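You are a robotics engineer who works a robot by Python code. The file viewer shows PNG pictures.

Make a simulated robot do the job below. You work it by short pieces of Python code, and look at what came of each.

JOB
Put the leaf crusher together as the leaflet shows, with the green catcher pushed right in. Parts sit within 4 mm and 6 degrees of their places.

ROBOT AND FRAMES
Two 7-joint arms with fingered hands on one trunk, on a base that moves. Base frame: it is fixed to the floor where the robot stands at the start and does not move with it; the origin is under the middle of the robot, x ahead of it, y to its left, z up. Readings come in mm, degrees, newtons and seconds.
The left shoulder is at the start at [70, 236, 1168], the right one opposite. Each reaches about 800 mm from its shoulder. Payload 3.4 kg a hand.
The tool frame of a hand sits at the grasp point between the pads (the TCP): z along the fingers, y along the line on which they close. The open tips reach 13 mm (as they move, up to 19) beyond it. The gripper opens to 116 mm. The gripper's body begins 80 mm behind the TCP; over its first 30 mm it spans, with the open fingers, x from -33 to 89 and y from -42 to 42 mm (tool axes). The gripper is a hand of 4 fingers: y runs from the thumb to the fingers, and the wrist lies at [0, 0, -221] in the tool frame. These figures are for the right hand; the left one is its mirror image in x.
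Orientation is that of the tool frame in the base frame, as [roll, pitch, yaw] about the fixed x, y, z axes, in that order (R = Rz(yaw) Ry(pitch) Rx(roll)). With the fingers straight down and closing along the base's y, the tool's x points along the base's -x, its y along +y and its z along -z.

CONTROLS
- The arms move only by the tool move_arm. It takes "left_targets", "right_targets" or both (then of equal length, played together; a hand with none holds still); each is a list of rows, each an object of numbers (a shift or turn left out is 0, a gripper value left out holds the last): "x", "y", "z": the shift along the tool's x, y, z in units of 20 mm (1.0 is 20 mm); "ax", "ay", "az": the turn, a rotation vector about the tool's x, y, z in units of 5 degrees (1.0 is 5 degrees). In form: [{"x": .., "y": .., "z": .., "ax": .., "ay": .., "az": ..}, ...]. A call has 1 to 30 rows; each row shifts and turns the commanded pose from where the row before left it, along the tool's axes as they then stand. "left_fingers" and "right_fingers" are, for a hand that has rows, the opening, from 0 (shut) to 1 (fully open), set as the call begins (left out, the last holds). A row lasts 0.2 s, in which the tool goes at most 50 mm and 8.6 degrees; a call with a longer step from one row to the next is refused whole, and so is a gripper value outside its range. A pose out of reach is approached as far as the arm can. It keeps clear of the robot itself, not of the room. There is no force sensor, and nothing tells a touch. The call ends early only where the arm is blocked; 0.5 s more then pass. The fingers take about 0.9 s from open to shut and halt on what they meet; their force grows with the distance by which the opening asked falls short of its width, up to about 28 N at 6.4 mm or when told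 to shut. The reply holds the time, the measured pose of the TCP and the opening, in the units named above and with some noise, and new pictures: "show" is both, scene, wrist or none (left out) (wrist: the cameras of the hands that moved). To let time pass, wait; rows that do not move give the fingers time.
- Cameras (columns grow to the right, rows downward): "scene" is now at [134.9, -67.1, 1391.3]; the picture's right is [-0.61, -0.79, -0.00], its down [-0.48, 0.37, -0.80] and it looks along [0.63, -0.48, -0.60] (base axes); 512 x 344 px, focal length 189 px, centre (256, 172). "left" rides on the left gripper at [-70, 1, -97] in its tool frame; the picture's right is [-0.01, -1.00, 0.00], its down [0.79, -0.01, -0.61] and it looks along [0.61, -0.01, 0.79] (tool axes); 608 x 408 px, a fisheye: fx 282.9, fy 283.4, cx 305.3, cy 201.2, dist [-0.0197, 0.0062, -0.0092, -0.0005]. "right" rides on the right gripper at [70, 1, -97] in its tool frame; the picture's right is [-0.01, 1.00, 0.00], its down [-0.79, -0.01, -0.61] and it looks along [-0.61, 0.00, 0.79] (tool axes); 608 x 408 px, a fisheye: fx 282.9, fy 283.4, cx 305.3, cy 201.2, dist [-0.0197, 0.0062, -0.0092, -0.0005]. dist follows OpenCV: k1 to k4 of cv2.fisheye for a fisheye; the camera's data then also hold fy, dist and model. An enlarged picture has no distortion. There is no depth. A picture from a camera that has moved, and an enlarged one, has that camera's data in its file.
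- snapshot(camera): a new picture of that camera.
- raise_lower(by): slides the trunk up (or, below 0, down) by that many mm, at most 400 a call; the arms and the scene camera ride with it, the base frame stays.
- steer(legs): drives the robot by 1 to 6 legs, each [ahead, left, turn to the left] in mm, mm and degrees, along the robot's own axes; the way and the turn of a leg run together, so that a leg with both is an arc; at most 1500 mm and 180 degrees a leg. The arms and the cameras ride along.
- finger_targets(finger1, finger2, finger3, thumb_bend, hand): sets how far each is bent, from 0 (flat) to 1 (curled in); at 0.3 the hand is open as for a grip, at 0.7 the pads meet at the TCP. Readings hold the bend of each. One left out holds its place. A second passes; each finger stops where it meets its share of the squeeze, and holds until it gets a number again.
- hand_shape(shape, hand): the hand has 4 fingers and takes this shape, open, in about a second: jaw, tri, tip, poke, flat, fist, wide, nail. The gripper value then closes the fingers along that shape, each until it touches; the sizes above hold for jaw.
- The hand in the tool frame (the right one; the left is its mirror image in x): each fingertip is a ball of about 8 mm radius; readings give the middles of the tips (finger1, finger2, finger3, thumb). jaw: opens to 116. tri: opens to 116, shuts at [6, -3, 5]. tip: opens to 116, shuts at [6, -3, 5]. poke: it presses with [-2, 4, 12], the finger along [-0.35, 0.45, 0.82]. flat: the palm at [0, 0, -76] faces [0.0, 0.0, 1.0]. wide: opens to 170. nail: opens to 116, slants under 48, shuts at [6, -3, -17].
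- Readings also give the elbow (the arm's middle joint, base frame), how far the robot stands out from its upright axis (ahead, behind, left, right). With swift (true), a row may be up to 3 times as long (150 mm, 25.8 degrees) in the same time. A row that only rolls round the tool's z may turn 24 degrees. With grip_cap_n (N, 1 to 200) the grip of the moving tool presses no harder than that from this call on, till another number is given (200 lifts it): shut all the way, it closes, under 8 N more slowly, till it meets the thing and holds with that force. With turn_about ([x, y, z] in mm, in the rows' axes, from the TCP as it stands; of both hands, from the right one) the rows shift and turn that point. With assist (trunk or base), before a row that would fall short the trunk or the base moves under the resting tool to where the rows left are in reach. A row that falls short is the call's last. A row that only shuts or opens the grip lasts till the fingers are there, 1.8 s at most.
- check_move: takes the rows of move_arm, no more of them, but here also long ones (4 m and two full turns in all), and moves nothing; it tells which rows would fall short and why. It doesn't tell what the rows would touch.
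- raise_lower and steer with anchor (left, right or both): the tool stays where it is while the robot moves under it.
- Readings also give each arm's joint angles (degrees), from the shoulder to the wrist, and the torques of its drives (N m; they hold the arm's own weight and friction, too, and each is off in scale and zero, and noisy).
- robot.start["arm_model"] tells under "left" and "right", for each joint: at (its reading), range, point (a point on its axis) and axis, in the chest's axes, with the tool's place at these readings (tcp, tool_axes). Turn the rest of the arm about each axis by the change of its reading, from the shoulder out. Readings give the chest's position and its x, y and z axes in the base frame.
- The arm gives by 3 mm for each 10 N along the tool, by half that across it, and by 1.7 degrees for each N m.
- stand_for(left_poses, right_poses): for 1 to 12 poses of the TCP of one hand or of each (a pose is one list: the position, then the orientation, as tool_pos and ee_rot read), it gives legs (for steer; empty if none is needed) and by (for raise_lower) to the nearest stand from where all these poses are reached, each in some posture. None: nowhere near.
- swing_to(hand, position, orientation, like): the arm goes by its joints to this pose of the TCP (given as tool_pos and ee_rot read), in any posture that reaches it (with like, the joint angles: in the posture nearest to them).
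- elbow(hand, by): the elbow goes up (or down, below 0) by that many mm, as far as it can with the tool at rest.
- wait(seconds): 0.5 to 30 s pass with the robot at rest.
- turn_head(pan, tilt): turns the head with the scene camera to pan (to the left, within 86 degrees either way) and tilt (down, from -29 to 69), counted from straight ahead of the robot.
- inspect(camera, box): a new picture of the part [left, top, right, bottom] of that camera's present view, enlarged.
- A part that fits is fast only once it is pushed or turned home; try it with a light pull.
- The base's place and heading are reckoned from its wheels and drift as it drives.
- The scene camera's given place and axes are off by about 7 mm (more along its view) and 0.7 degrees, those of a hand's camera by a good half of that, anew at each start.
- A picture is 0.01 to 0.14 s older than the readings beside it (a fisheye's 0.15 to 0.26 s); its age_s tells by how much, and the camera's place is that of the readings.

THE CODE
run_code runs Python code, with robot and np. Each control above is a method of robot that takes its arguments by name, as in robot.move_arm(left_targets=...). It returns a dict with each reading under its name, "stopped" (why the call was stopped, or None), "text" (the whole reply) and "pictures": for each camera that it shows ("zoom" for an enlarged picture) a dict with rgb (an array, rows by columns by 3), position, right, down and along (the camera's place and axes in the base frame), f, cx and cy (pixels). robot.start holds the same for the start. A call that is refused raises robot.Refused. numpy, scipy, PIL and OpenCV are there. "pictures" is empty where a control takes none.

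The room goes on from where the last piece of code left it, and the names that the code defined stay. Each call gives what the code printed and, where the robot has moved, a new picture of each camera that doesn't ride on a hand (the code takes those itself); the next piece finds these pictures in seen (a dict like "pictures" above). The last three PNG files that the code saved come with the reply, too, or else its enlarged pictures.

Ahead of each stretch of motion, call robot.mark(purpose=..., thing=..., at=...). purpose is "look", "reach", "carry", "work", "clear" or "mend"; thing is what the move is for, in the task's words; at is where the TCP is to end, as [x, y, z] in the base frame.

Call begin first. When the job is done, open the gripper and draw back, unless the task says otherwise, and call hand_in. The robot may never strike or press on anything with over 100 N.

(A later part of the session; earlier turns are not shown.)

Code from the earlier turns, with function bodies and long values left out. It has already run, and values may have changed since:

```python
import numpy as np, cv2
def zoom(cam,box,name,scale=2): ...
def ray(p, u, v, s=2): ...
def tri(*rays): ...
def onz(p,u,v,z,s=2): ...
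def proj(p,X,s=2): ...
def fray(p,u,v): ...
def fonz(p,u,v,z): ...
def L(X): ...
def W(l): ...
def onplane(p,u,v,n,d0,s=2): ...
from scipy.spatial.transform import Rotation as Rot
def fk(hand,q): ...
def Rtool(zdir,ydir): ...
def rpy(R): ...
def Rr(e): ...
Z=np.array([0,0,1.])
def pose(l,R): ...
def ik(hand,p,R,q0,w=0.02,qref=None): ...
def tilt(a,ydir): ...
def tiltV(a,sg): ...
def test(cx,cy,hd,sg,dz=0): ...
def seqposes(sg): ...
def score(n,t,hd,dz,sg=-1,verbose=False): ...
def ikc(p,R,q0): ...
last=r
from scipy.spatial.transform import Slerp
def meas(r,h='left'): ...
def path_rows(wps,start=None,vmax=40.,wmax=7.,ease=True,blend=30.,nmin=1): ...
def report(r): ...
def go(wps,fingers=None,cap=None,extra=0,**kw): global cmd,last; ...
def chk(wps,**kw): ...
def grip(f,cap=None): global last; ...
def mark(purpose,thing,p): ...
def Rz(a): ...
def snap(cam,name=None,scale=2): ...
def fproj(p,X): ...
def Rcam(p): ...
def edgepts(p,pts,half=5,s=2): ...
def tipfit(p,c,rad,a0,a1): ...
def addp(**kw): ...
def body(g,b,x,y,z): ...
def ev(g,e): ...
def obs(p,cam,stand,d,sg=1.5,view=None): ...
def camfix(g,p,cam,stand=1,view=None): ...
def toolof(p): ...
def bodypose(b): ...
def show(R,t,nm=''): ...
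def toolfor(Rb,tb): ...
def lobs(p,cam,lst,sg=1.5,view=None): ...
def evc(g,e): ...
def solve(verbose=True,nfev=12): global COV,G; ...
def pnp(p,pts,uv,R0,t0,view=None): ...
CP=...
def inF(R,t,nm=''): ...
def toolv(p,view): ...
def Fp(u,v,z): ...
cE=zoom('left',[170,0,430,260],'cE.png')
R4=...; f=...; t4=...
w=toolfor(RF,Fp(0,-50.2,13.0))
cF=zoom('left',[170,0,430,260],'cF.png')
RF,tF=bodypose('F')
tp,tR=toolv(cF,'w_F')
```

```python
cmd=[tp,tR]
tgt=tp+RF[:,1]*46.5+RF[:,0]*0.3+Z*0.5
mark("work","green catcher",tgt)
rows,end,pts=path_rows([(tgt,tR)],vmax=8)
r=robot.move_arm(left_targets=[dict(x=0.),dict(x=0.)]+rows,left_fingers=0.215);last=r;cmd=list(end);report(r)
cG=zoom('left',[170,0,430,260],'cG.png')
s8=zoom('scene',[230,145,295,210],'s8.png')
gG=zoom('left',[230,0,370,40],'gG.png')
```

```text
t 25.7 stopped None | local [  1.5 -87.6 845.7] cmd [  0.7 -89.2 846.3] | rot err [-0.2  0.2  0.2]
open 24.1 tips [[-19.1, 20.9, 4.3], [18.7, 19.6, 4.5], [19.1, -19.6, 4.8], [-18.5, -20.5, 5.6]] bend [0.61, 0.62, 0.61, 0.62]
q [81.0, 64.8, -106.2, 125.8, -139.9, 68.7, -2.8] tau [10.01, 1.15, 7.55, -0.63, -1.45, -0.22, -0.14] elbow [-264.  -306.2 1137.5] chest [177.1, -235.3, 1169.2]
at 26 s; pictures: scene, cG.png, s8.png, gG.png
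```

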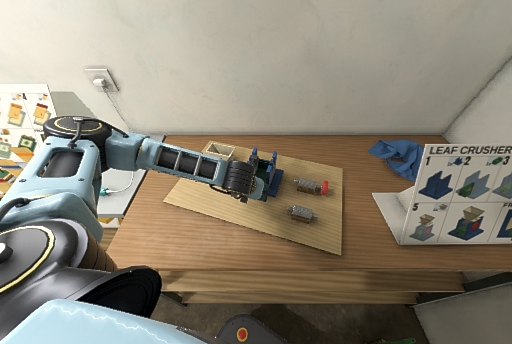

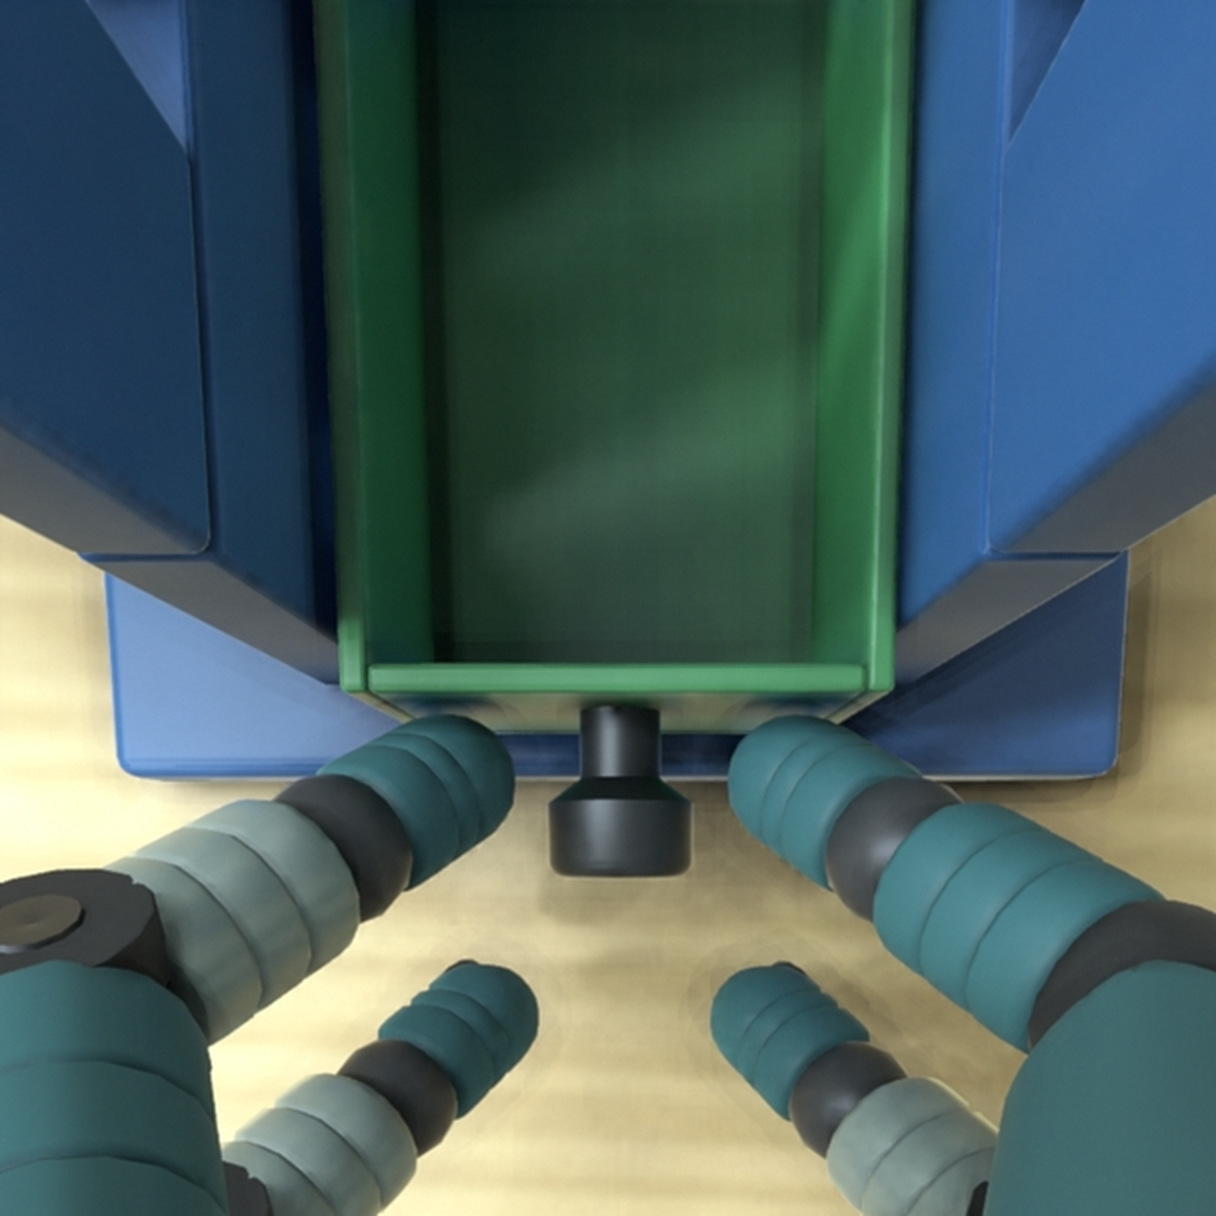

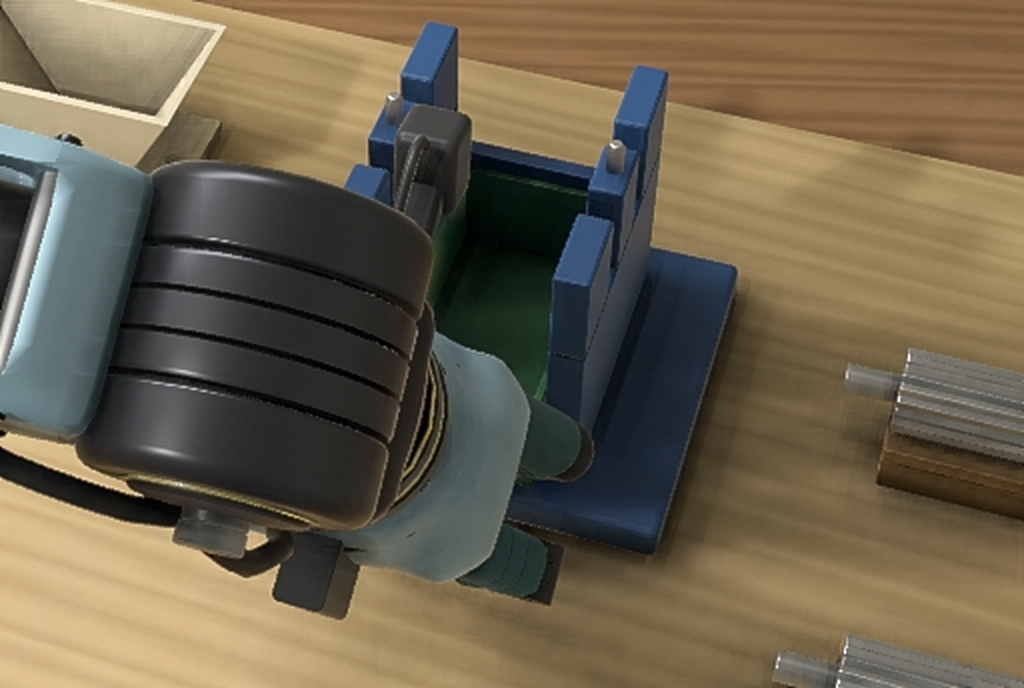

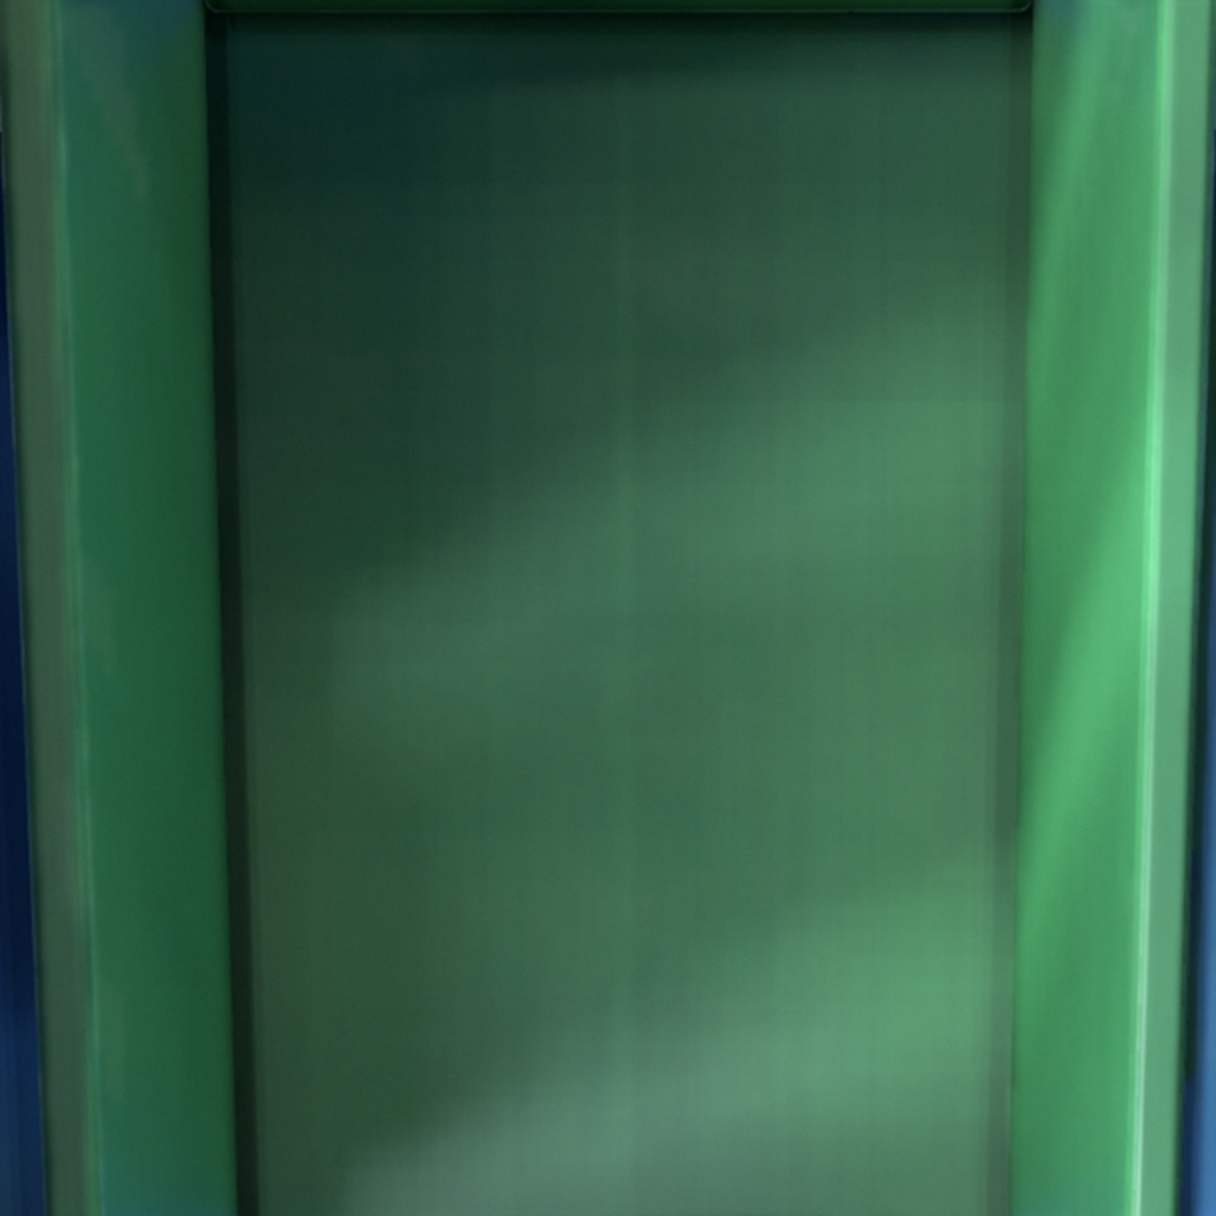

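```python
obs(cG,'Lf',1,{'F:-wo+.3,-wc+.3,h1':(78,553),'F:-wi-.3,-wc+.3,h1':(213,554),'F:wi+.3,-wc+.3,h1':(987,554),'F:wo-.3,-wc+.3,h1':(1124,555)},3,view='w_G')
lobs(cG,'Lf',[('F:-pa,-pb,pt-1','F:-pa,pb,pt-1',(105,600)),('F:-pa,-pb,pt-1','F:-pa,pb,pt-1',(116,750)),('F:pa,-pb,pt-1','F:pa,pb,pt-1',(1128,600)),('F:pa,-pb,pt-1','F:pa,pb,pt-1',(1118,750)),
 ('F:-pa,-pb,pt-1','F:pa,-pb,pt-1',(170,777)),('F:-pa,-pb,pt-1','F:pa,-pb,pt-1',(1075,776)),
 ('F:-wo,-wc+.5,pt','F:-wo,-wc+.5,h1',(5,516)),('F:-wo,-wc+.5,pt','F:-wo,-wc+.5,h1',(330,683)),('F:wo,-wc+.5,pt','F:wo,-wc+.5,h1',(1210,498)),
 ('F:-wi,-s2-.5,h1','F:-wi,-s2-.5,h2',(89,5)),('F:wi,-s2-.5,h1','F:wi,-s2-.5,h2',(1082,5))],3,view='w_G')
addp(Eu=(0,10),Ev=(-10,10),Ea=(1,3))
obs(cG,'Lf',1,{'E:-cw,-cl,pt+ch-.5':(341,692),'E:cw,-cl,pt+ch-.5':(893,691)},2,view='w_G')
lobs(cG,'Lf',[('E:-cw,-cl,pt+ch-.5','E:-cw,cl,pt+ch-.5',(314,10)),('E:cw,-cl,pt+ch-.5','E:cw,cl,pt+ch-.5',(915,10)),('E:-cw,-cl,pt+.3','E:cw,-cl,pt+.3',(540,734))],2,view='w_G')
solve(verbose=False)
inF(*bodypose('E'),'catcher');print(G['cl'],G['bv'],G['wc'],G['pt'])
s9=zoom('scene',[252,153,272,173],'s9.png')
q=camfix(G,s9,'S')
for e in ('F:-wi,bv,bh','F:wi,bv,bh','F:-wi,wc,bh','F:wi,wc,bh','F:-wi,bv,pt+ch','F:wi,bv,pt+ch','E:-cw,cl,pt+ch','E:cw,cl,pt+ch'): print(e,proj(q,evc(G,e)))
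g2=zoom('left',[60,0,550,204],'g2.png')
```

```text
catcher in frame: pos [0.78, -7.11, 0.0] rot [0.0, 0.0, 0.11]
51.54827937794959 45.770652395616416 51.7647242125785 13.60551853558475
F:-wi,bv,bh [348.6 217.1]
F:wi,bv,bh [858.5 329.5]
F:-wi,wc,bh [363.9 184.2]
F:wi,wc,bh [871.3 295.4]
F:-wi,bv,pt+ch [348.7 249.6]
F:wi,bv,pt+ch [855.7 362. ]
E:-cw,cl,pt+ch [368.1 262.4]
E:cw,cl,pt+ch [840.4 366.5]
at 26 s; pictures: s9.png, g2.png
```

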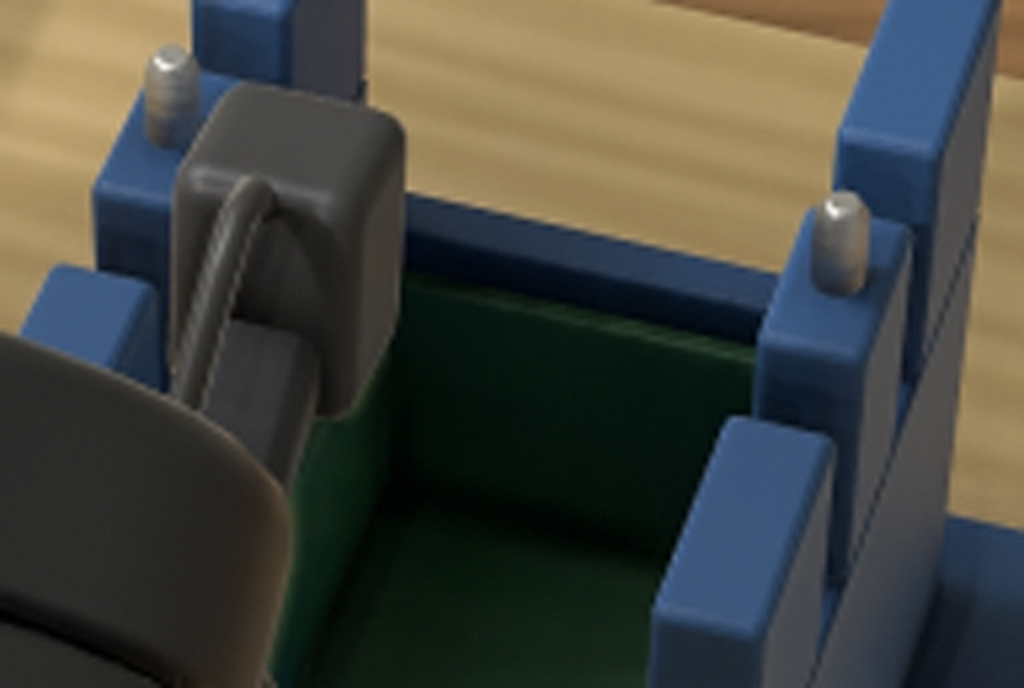

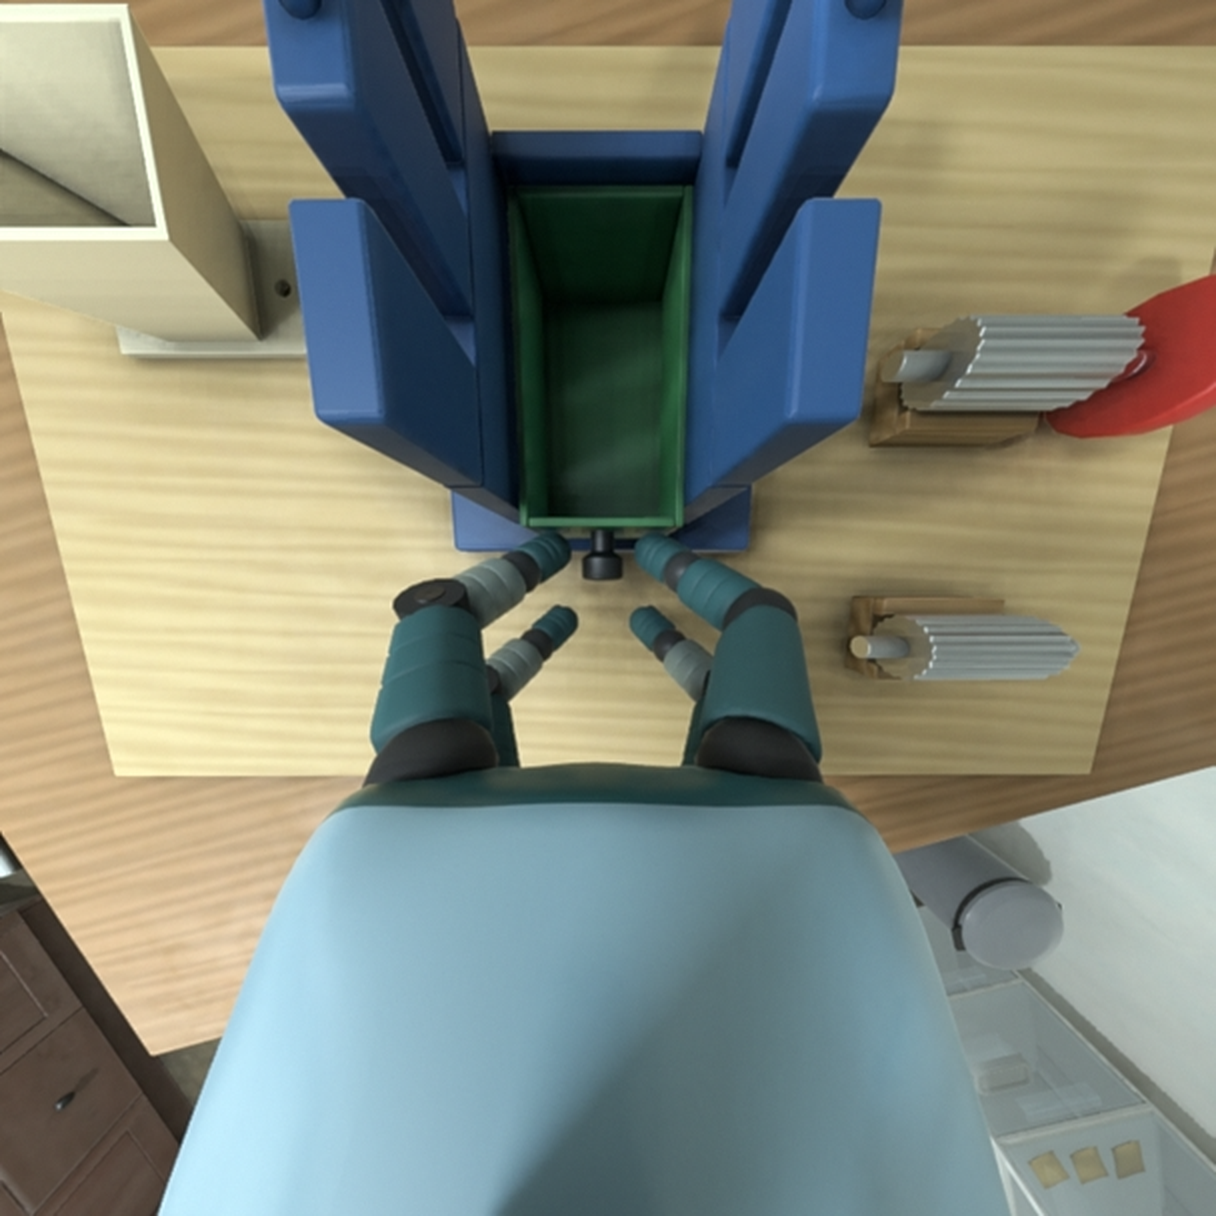

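```python
r=go([(cmd[0]+RF[:,1]*1.6,cmd[1])],vmax=1,ease=False)
cH=zoom('left',[170,0,430,260],'cH.png')
s10=zoom('scene',[252,153,272,173],'s10.png')
print(L(toolof(cH)[0]),L(toolof(cG)[0]))
```

```text
t 26.8 stopped None | local [  1.5 -87.6 846. ] cmd [  0.7 -87.6 846.3] | rot err [-0.2  0.2  0.3]
open 24.6 tips [[-19.3, 20.0, 4.9], [18.7, 19.6, 4.5], [19.1, -19.6, 4.8], [-18.1, -21.1, 4.7]] bend [0.61, 0.62, 0.61, 0.61]
q [81.0, 64.7, -106.1, 125.7, -139.7, 68.8, -2.8] tau [11.23, 1.17, 7.9, -1.16, -1.99, -0.2, -0.14] elbow [-266.2 -304.3 1141.8] chest [176.8, -235.0, 1169.3]
[  0.  -90.5 846.7] [  0.1 -90.4 846.4]
at 27 s; pictures: scene, cH.png, s10.png
```

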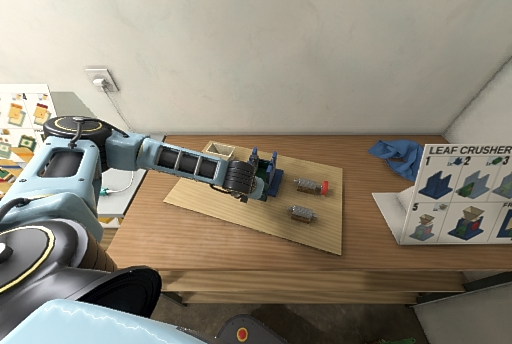

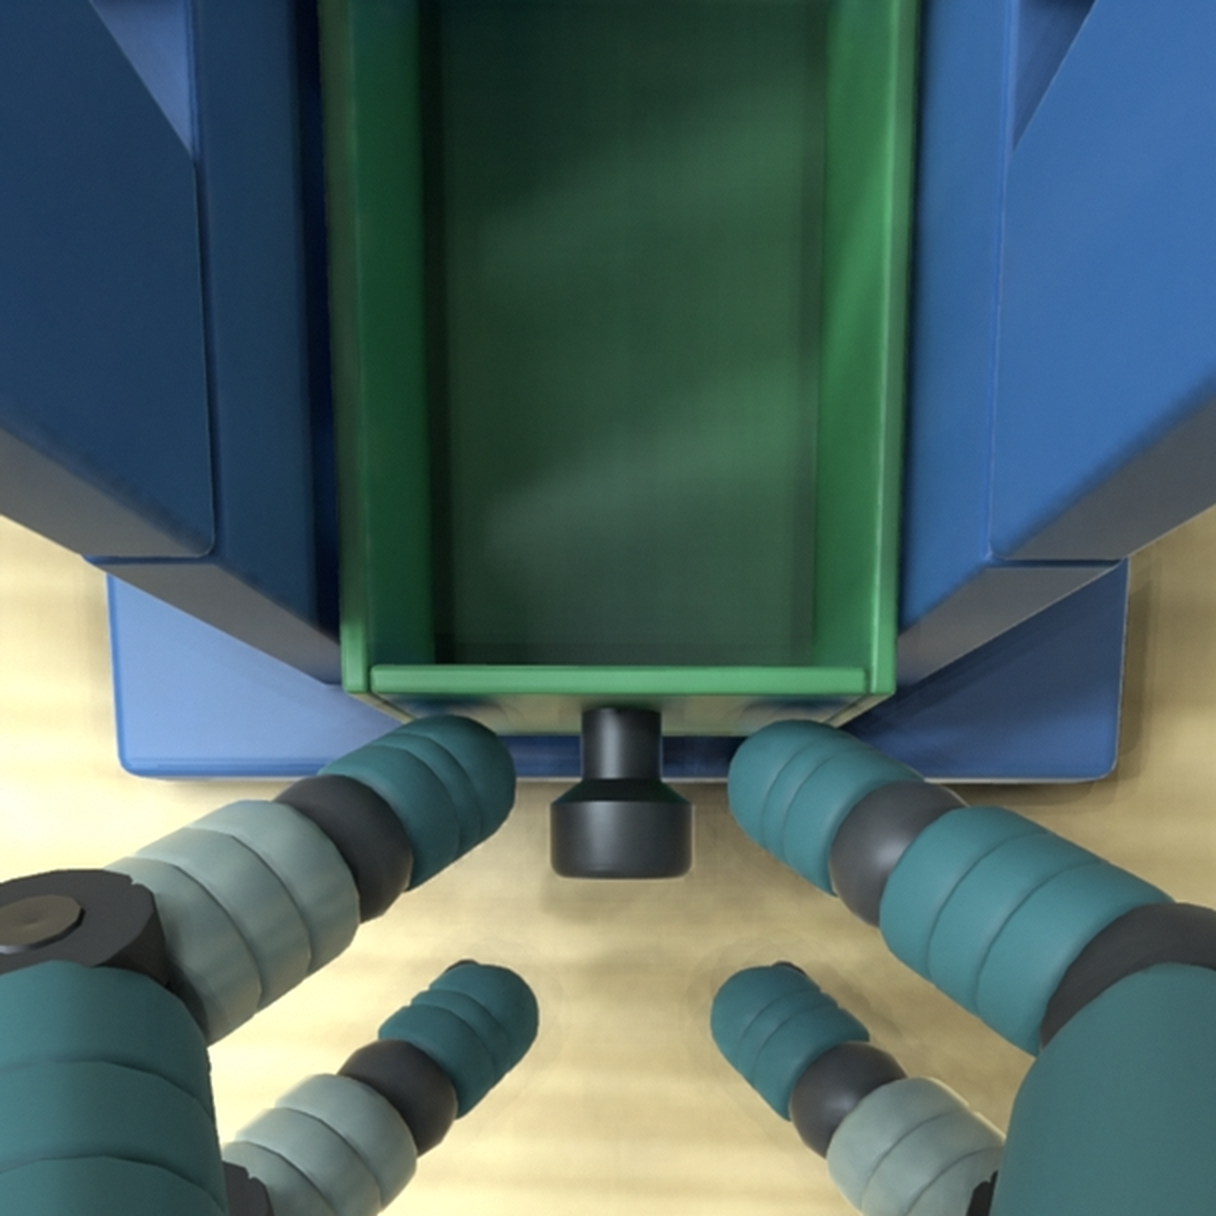

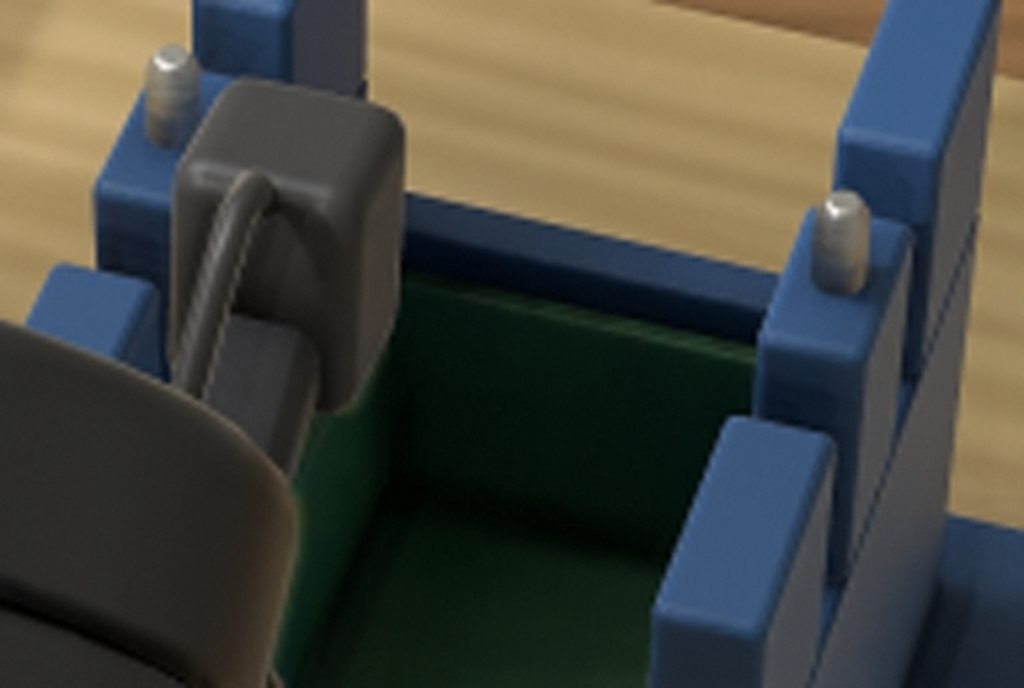

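```python
obs(g2,'Lf',1,{'A:-al,0,rz':(860,646),'B:-al,0,rz':(893,365),'H:hw,-hd,hh':(168,240),'H:hw,hd,hh':(128,4),'H:hho,0,hpt':(283,288),'H:-hpw,-hpd,hpt':(124,353)},2.5,view='w_G')
RA=Rz(G['Aa'])@tiltV(0,-1)
gA=evc(G,'A:0,0,rz+4.5')
preA=gA+Z*60
R_now=cmd[1]
mid=Slerp([0,1],Rot.from_matrix([R_now,RA]))
wps=[(W([2,-116,866]),R_now),(W([85,-125,905]),mid(.55).as_matrix()),(preA,RA)]
e,pts=chk(wps);print(np.array(pts))
```

```text
17 rows every row is in reach
left fingertips at the last pose, as now bent (base frame): [[540.0, -524.0, 899.0], [517.0, -554.0, 899.0], [548.0, -579.0, 899.0], [572.0, -550.0, 899.0]]
[[   1.2 -105.   857.5]
 [   3.1 -117.1  869.6]
 [   8.3 -119.5  878.2]
 [  16.5 -121.3  885.6]
 [  27.1 -122.7  891.9]
 [  39.2 -123.8  897. ]
 [  52.3 -124.4  900.9]
 [  65.7 -124.8  903.5]
 [  78.6 -125.   904.8]
 [  90.6 -124.9  905. ]
 [ 102.9 -124.2  905. ]
 [ 115.6 -122.8  904.9]
 [ 128.9 -120.8  904.7]
 [ 142.5 -118.3  904.4]
 [ 156.5 -115.4  903.9]
 [ 166.5 -113.2  903.4]
 [ 170.9 -112.1  903.1]]
at 27 s; pictures: scene
```

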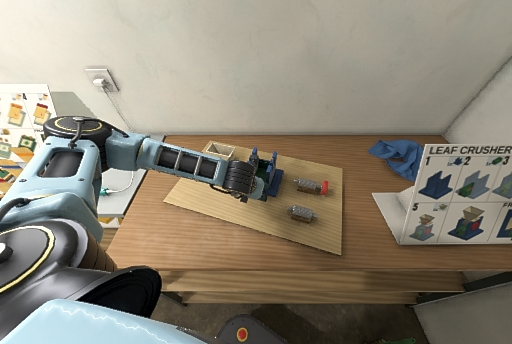

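```python
mark("clear","green catcher",W([2,-120,866]))
wps=[(W([2,-120,866]),R_now),(W([85,-131,905]),mid(.55).as_matrix()),(preA,RA)]
mark("reach","plain roller",gA)
r=go(wps,fingers=0.44)
pI=snap('left','left.png')
aI=zoom('left',[215,10,385,180],'aI.png')
s11=zoom('scene',[270,160,350,235],'s11.png')
print(L(toolof(aI)[0]))
q=camfix(G,aI,'Lf')
for e in ('A:-al,0,rz','A:al,0,rz'): print(e,proj(q,evc(G,e)))
```

```text
t 31.3 stopped None | local [ 171.5 -108.3  907.3] cmd [ 170.9 -112.1  903.1] | rot err [-0.3  0.2 -0.5]
open 50.4 tips [[-19.2, 34.1, 5.1], [19.3, 33.9, 5.2], [18.6, -33.1, 5.0], [-17.5, -32.3, 5.5]] bend [0.52, 0.52, 0.53, 0.53]
q [79.3, 28.5, -83.4, 93.6, -99.7, 91.8, 76.7] tau [12.36, 1.05, 6.37, 0.75, -0.03, 0.06, -0.04] elbow [-113.7 -220.4 1125.1] chest [178.1, -237.9, 1168.8]
[ 170.1 -108.3  905.5]
A:-al,0,rz [585.2 449. ]
A:al,0,rz [ 602.6 1282.5]
at 31 s; pictures: scene, left.png, aI.png, s11.png
```

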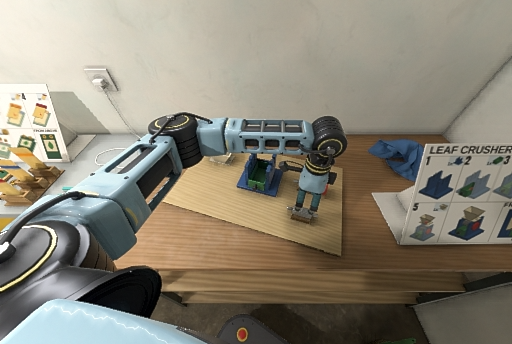

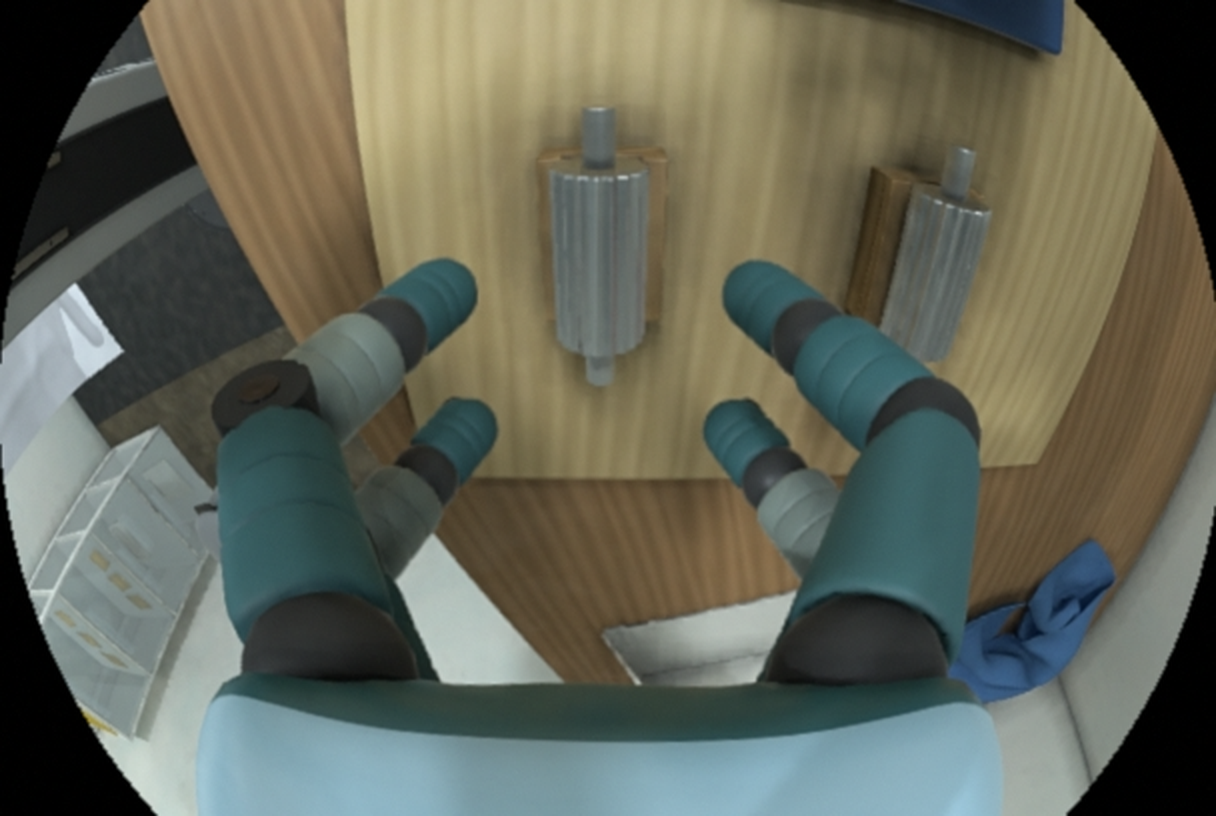

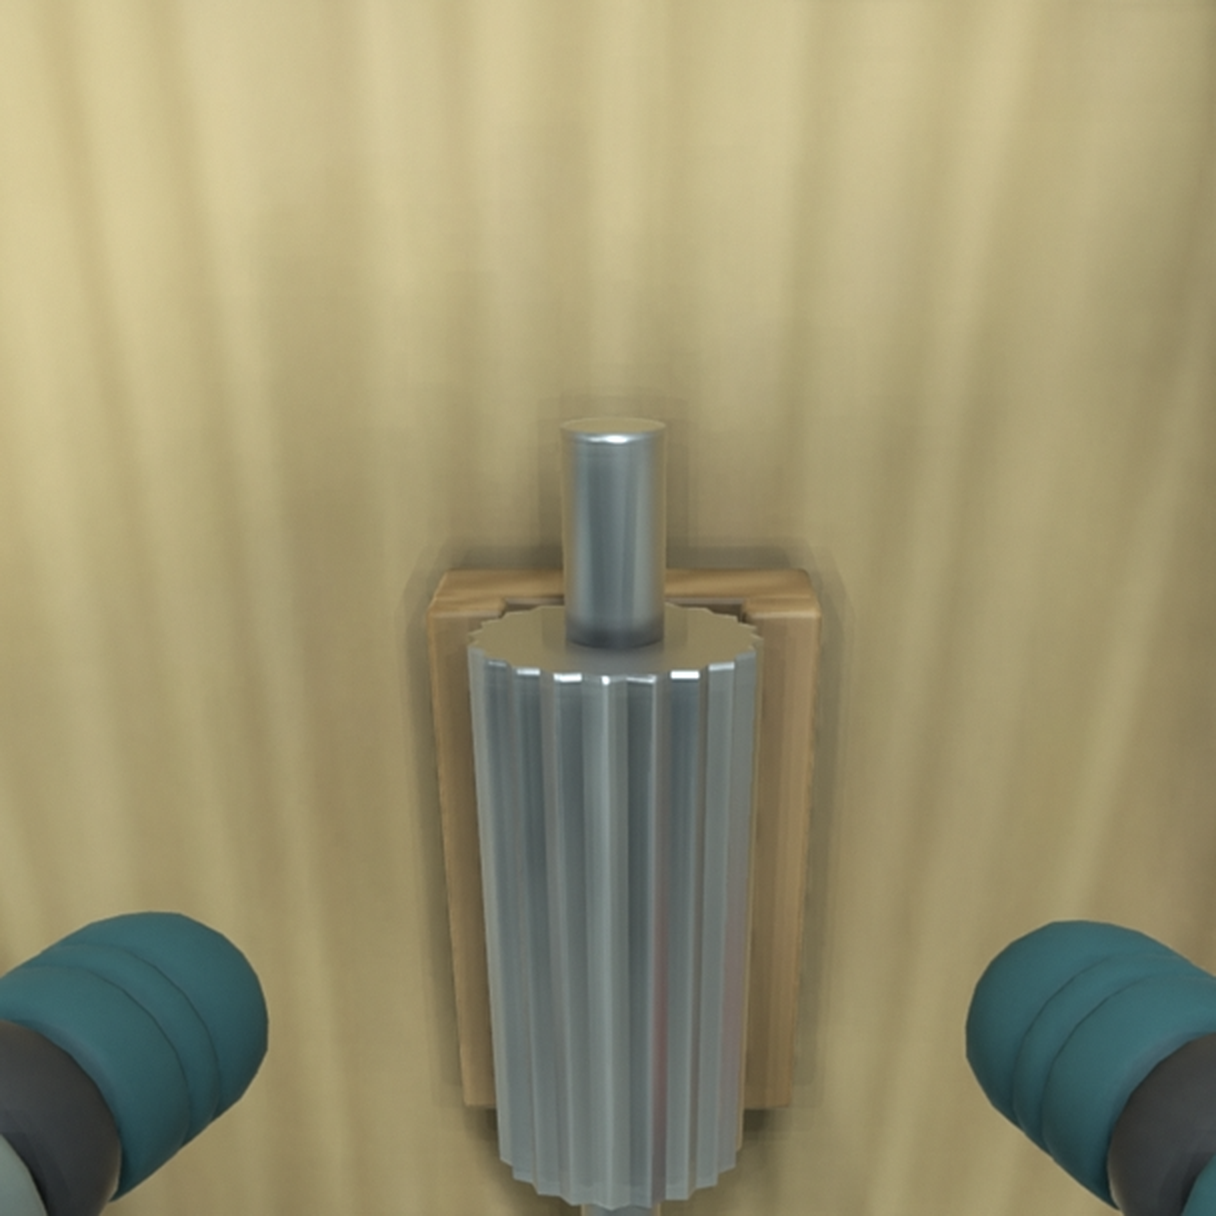

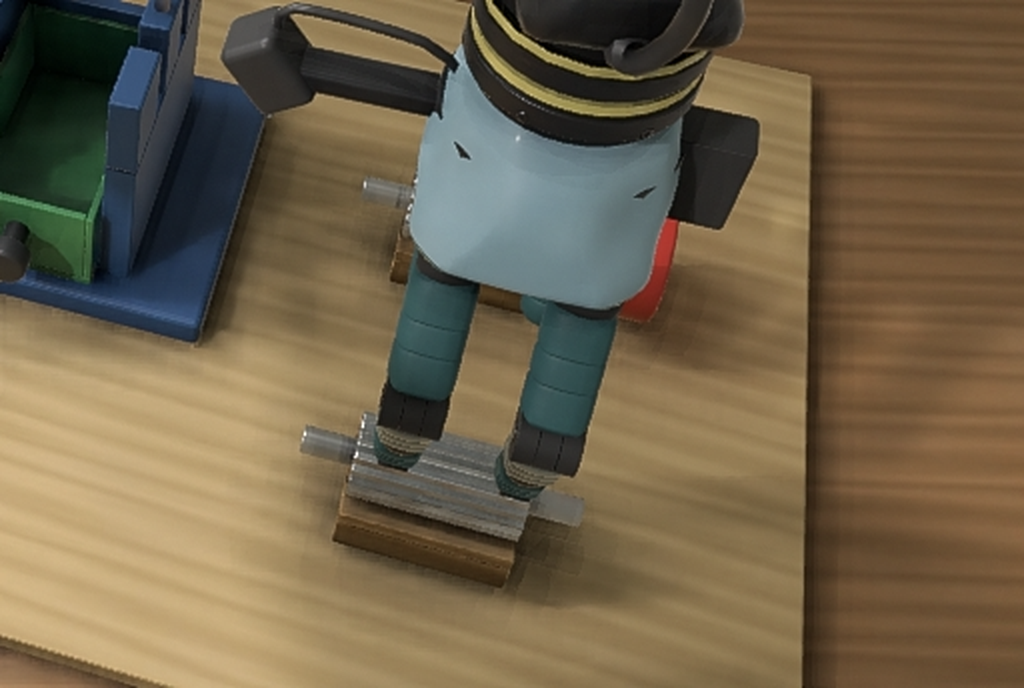

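```python
aJ=zoom('left',[255,115,345,205],'aJ.png')
bJ=zoom('left',[405,60,520,190],'bJ.png')
fJ=zoom('left',[380,0,560,40],'fJ.png')
```

```text
at 31 s; pictures: aJ.png, bJ.png, fJ.png
```

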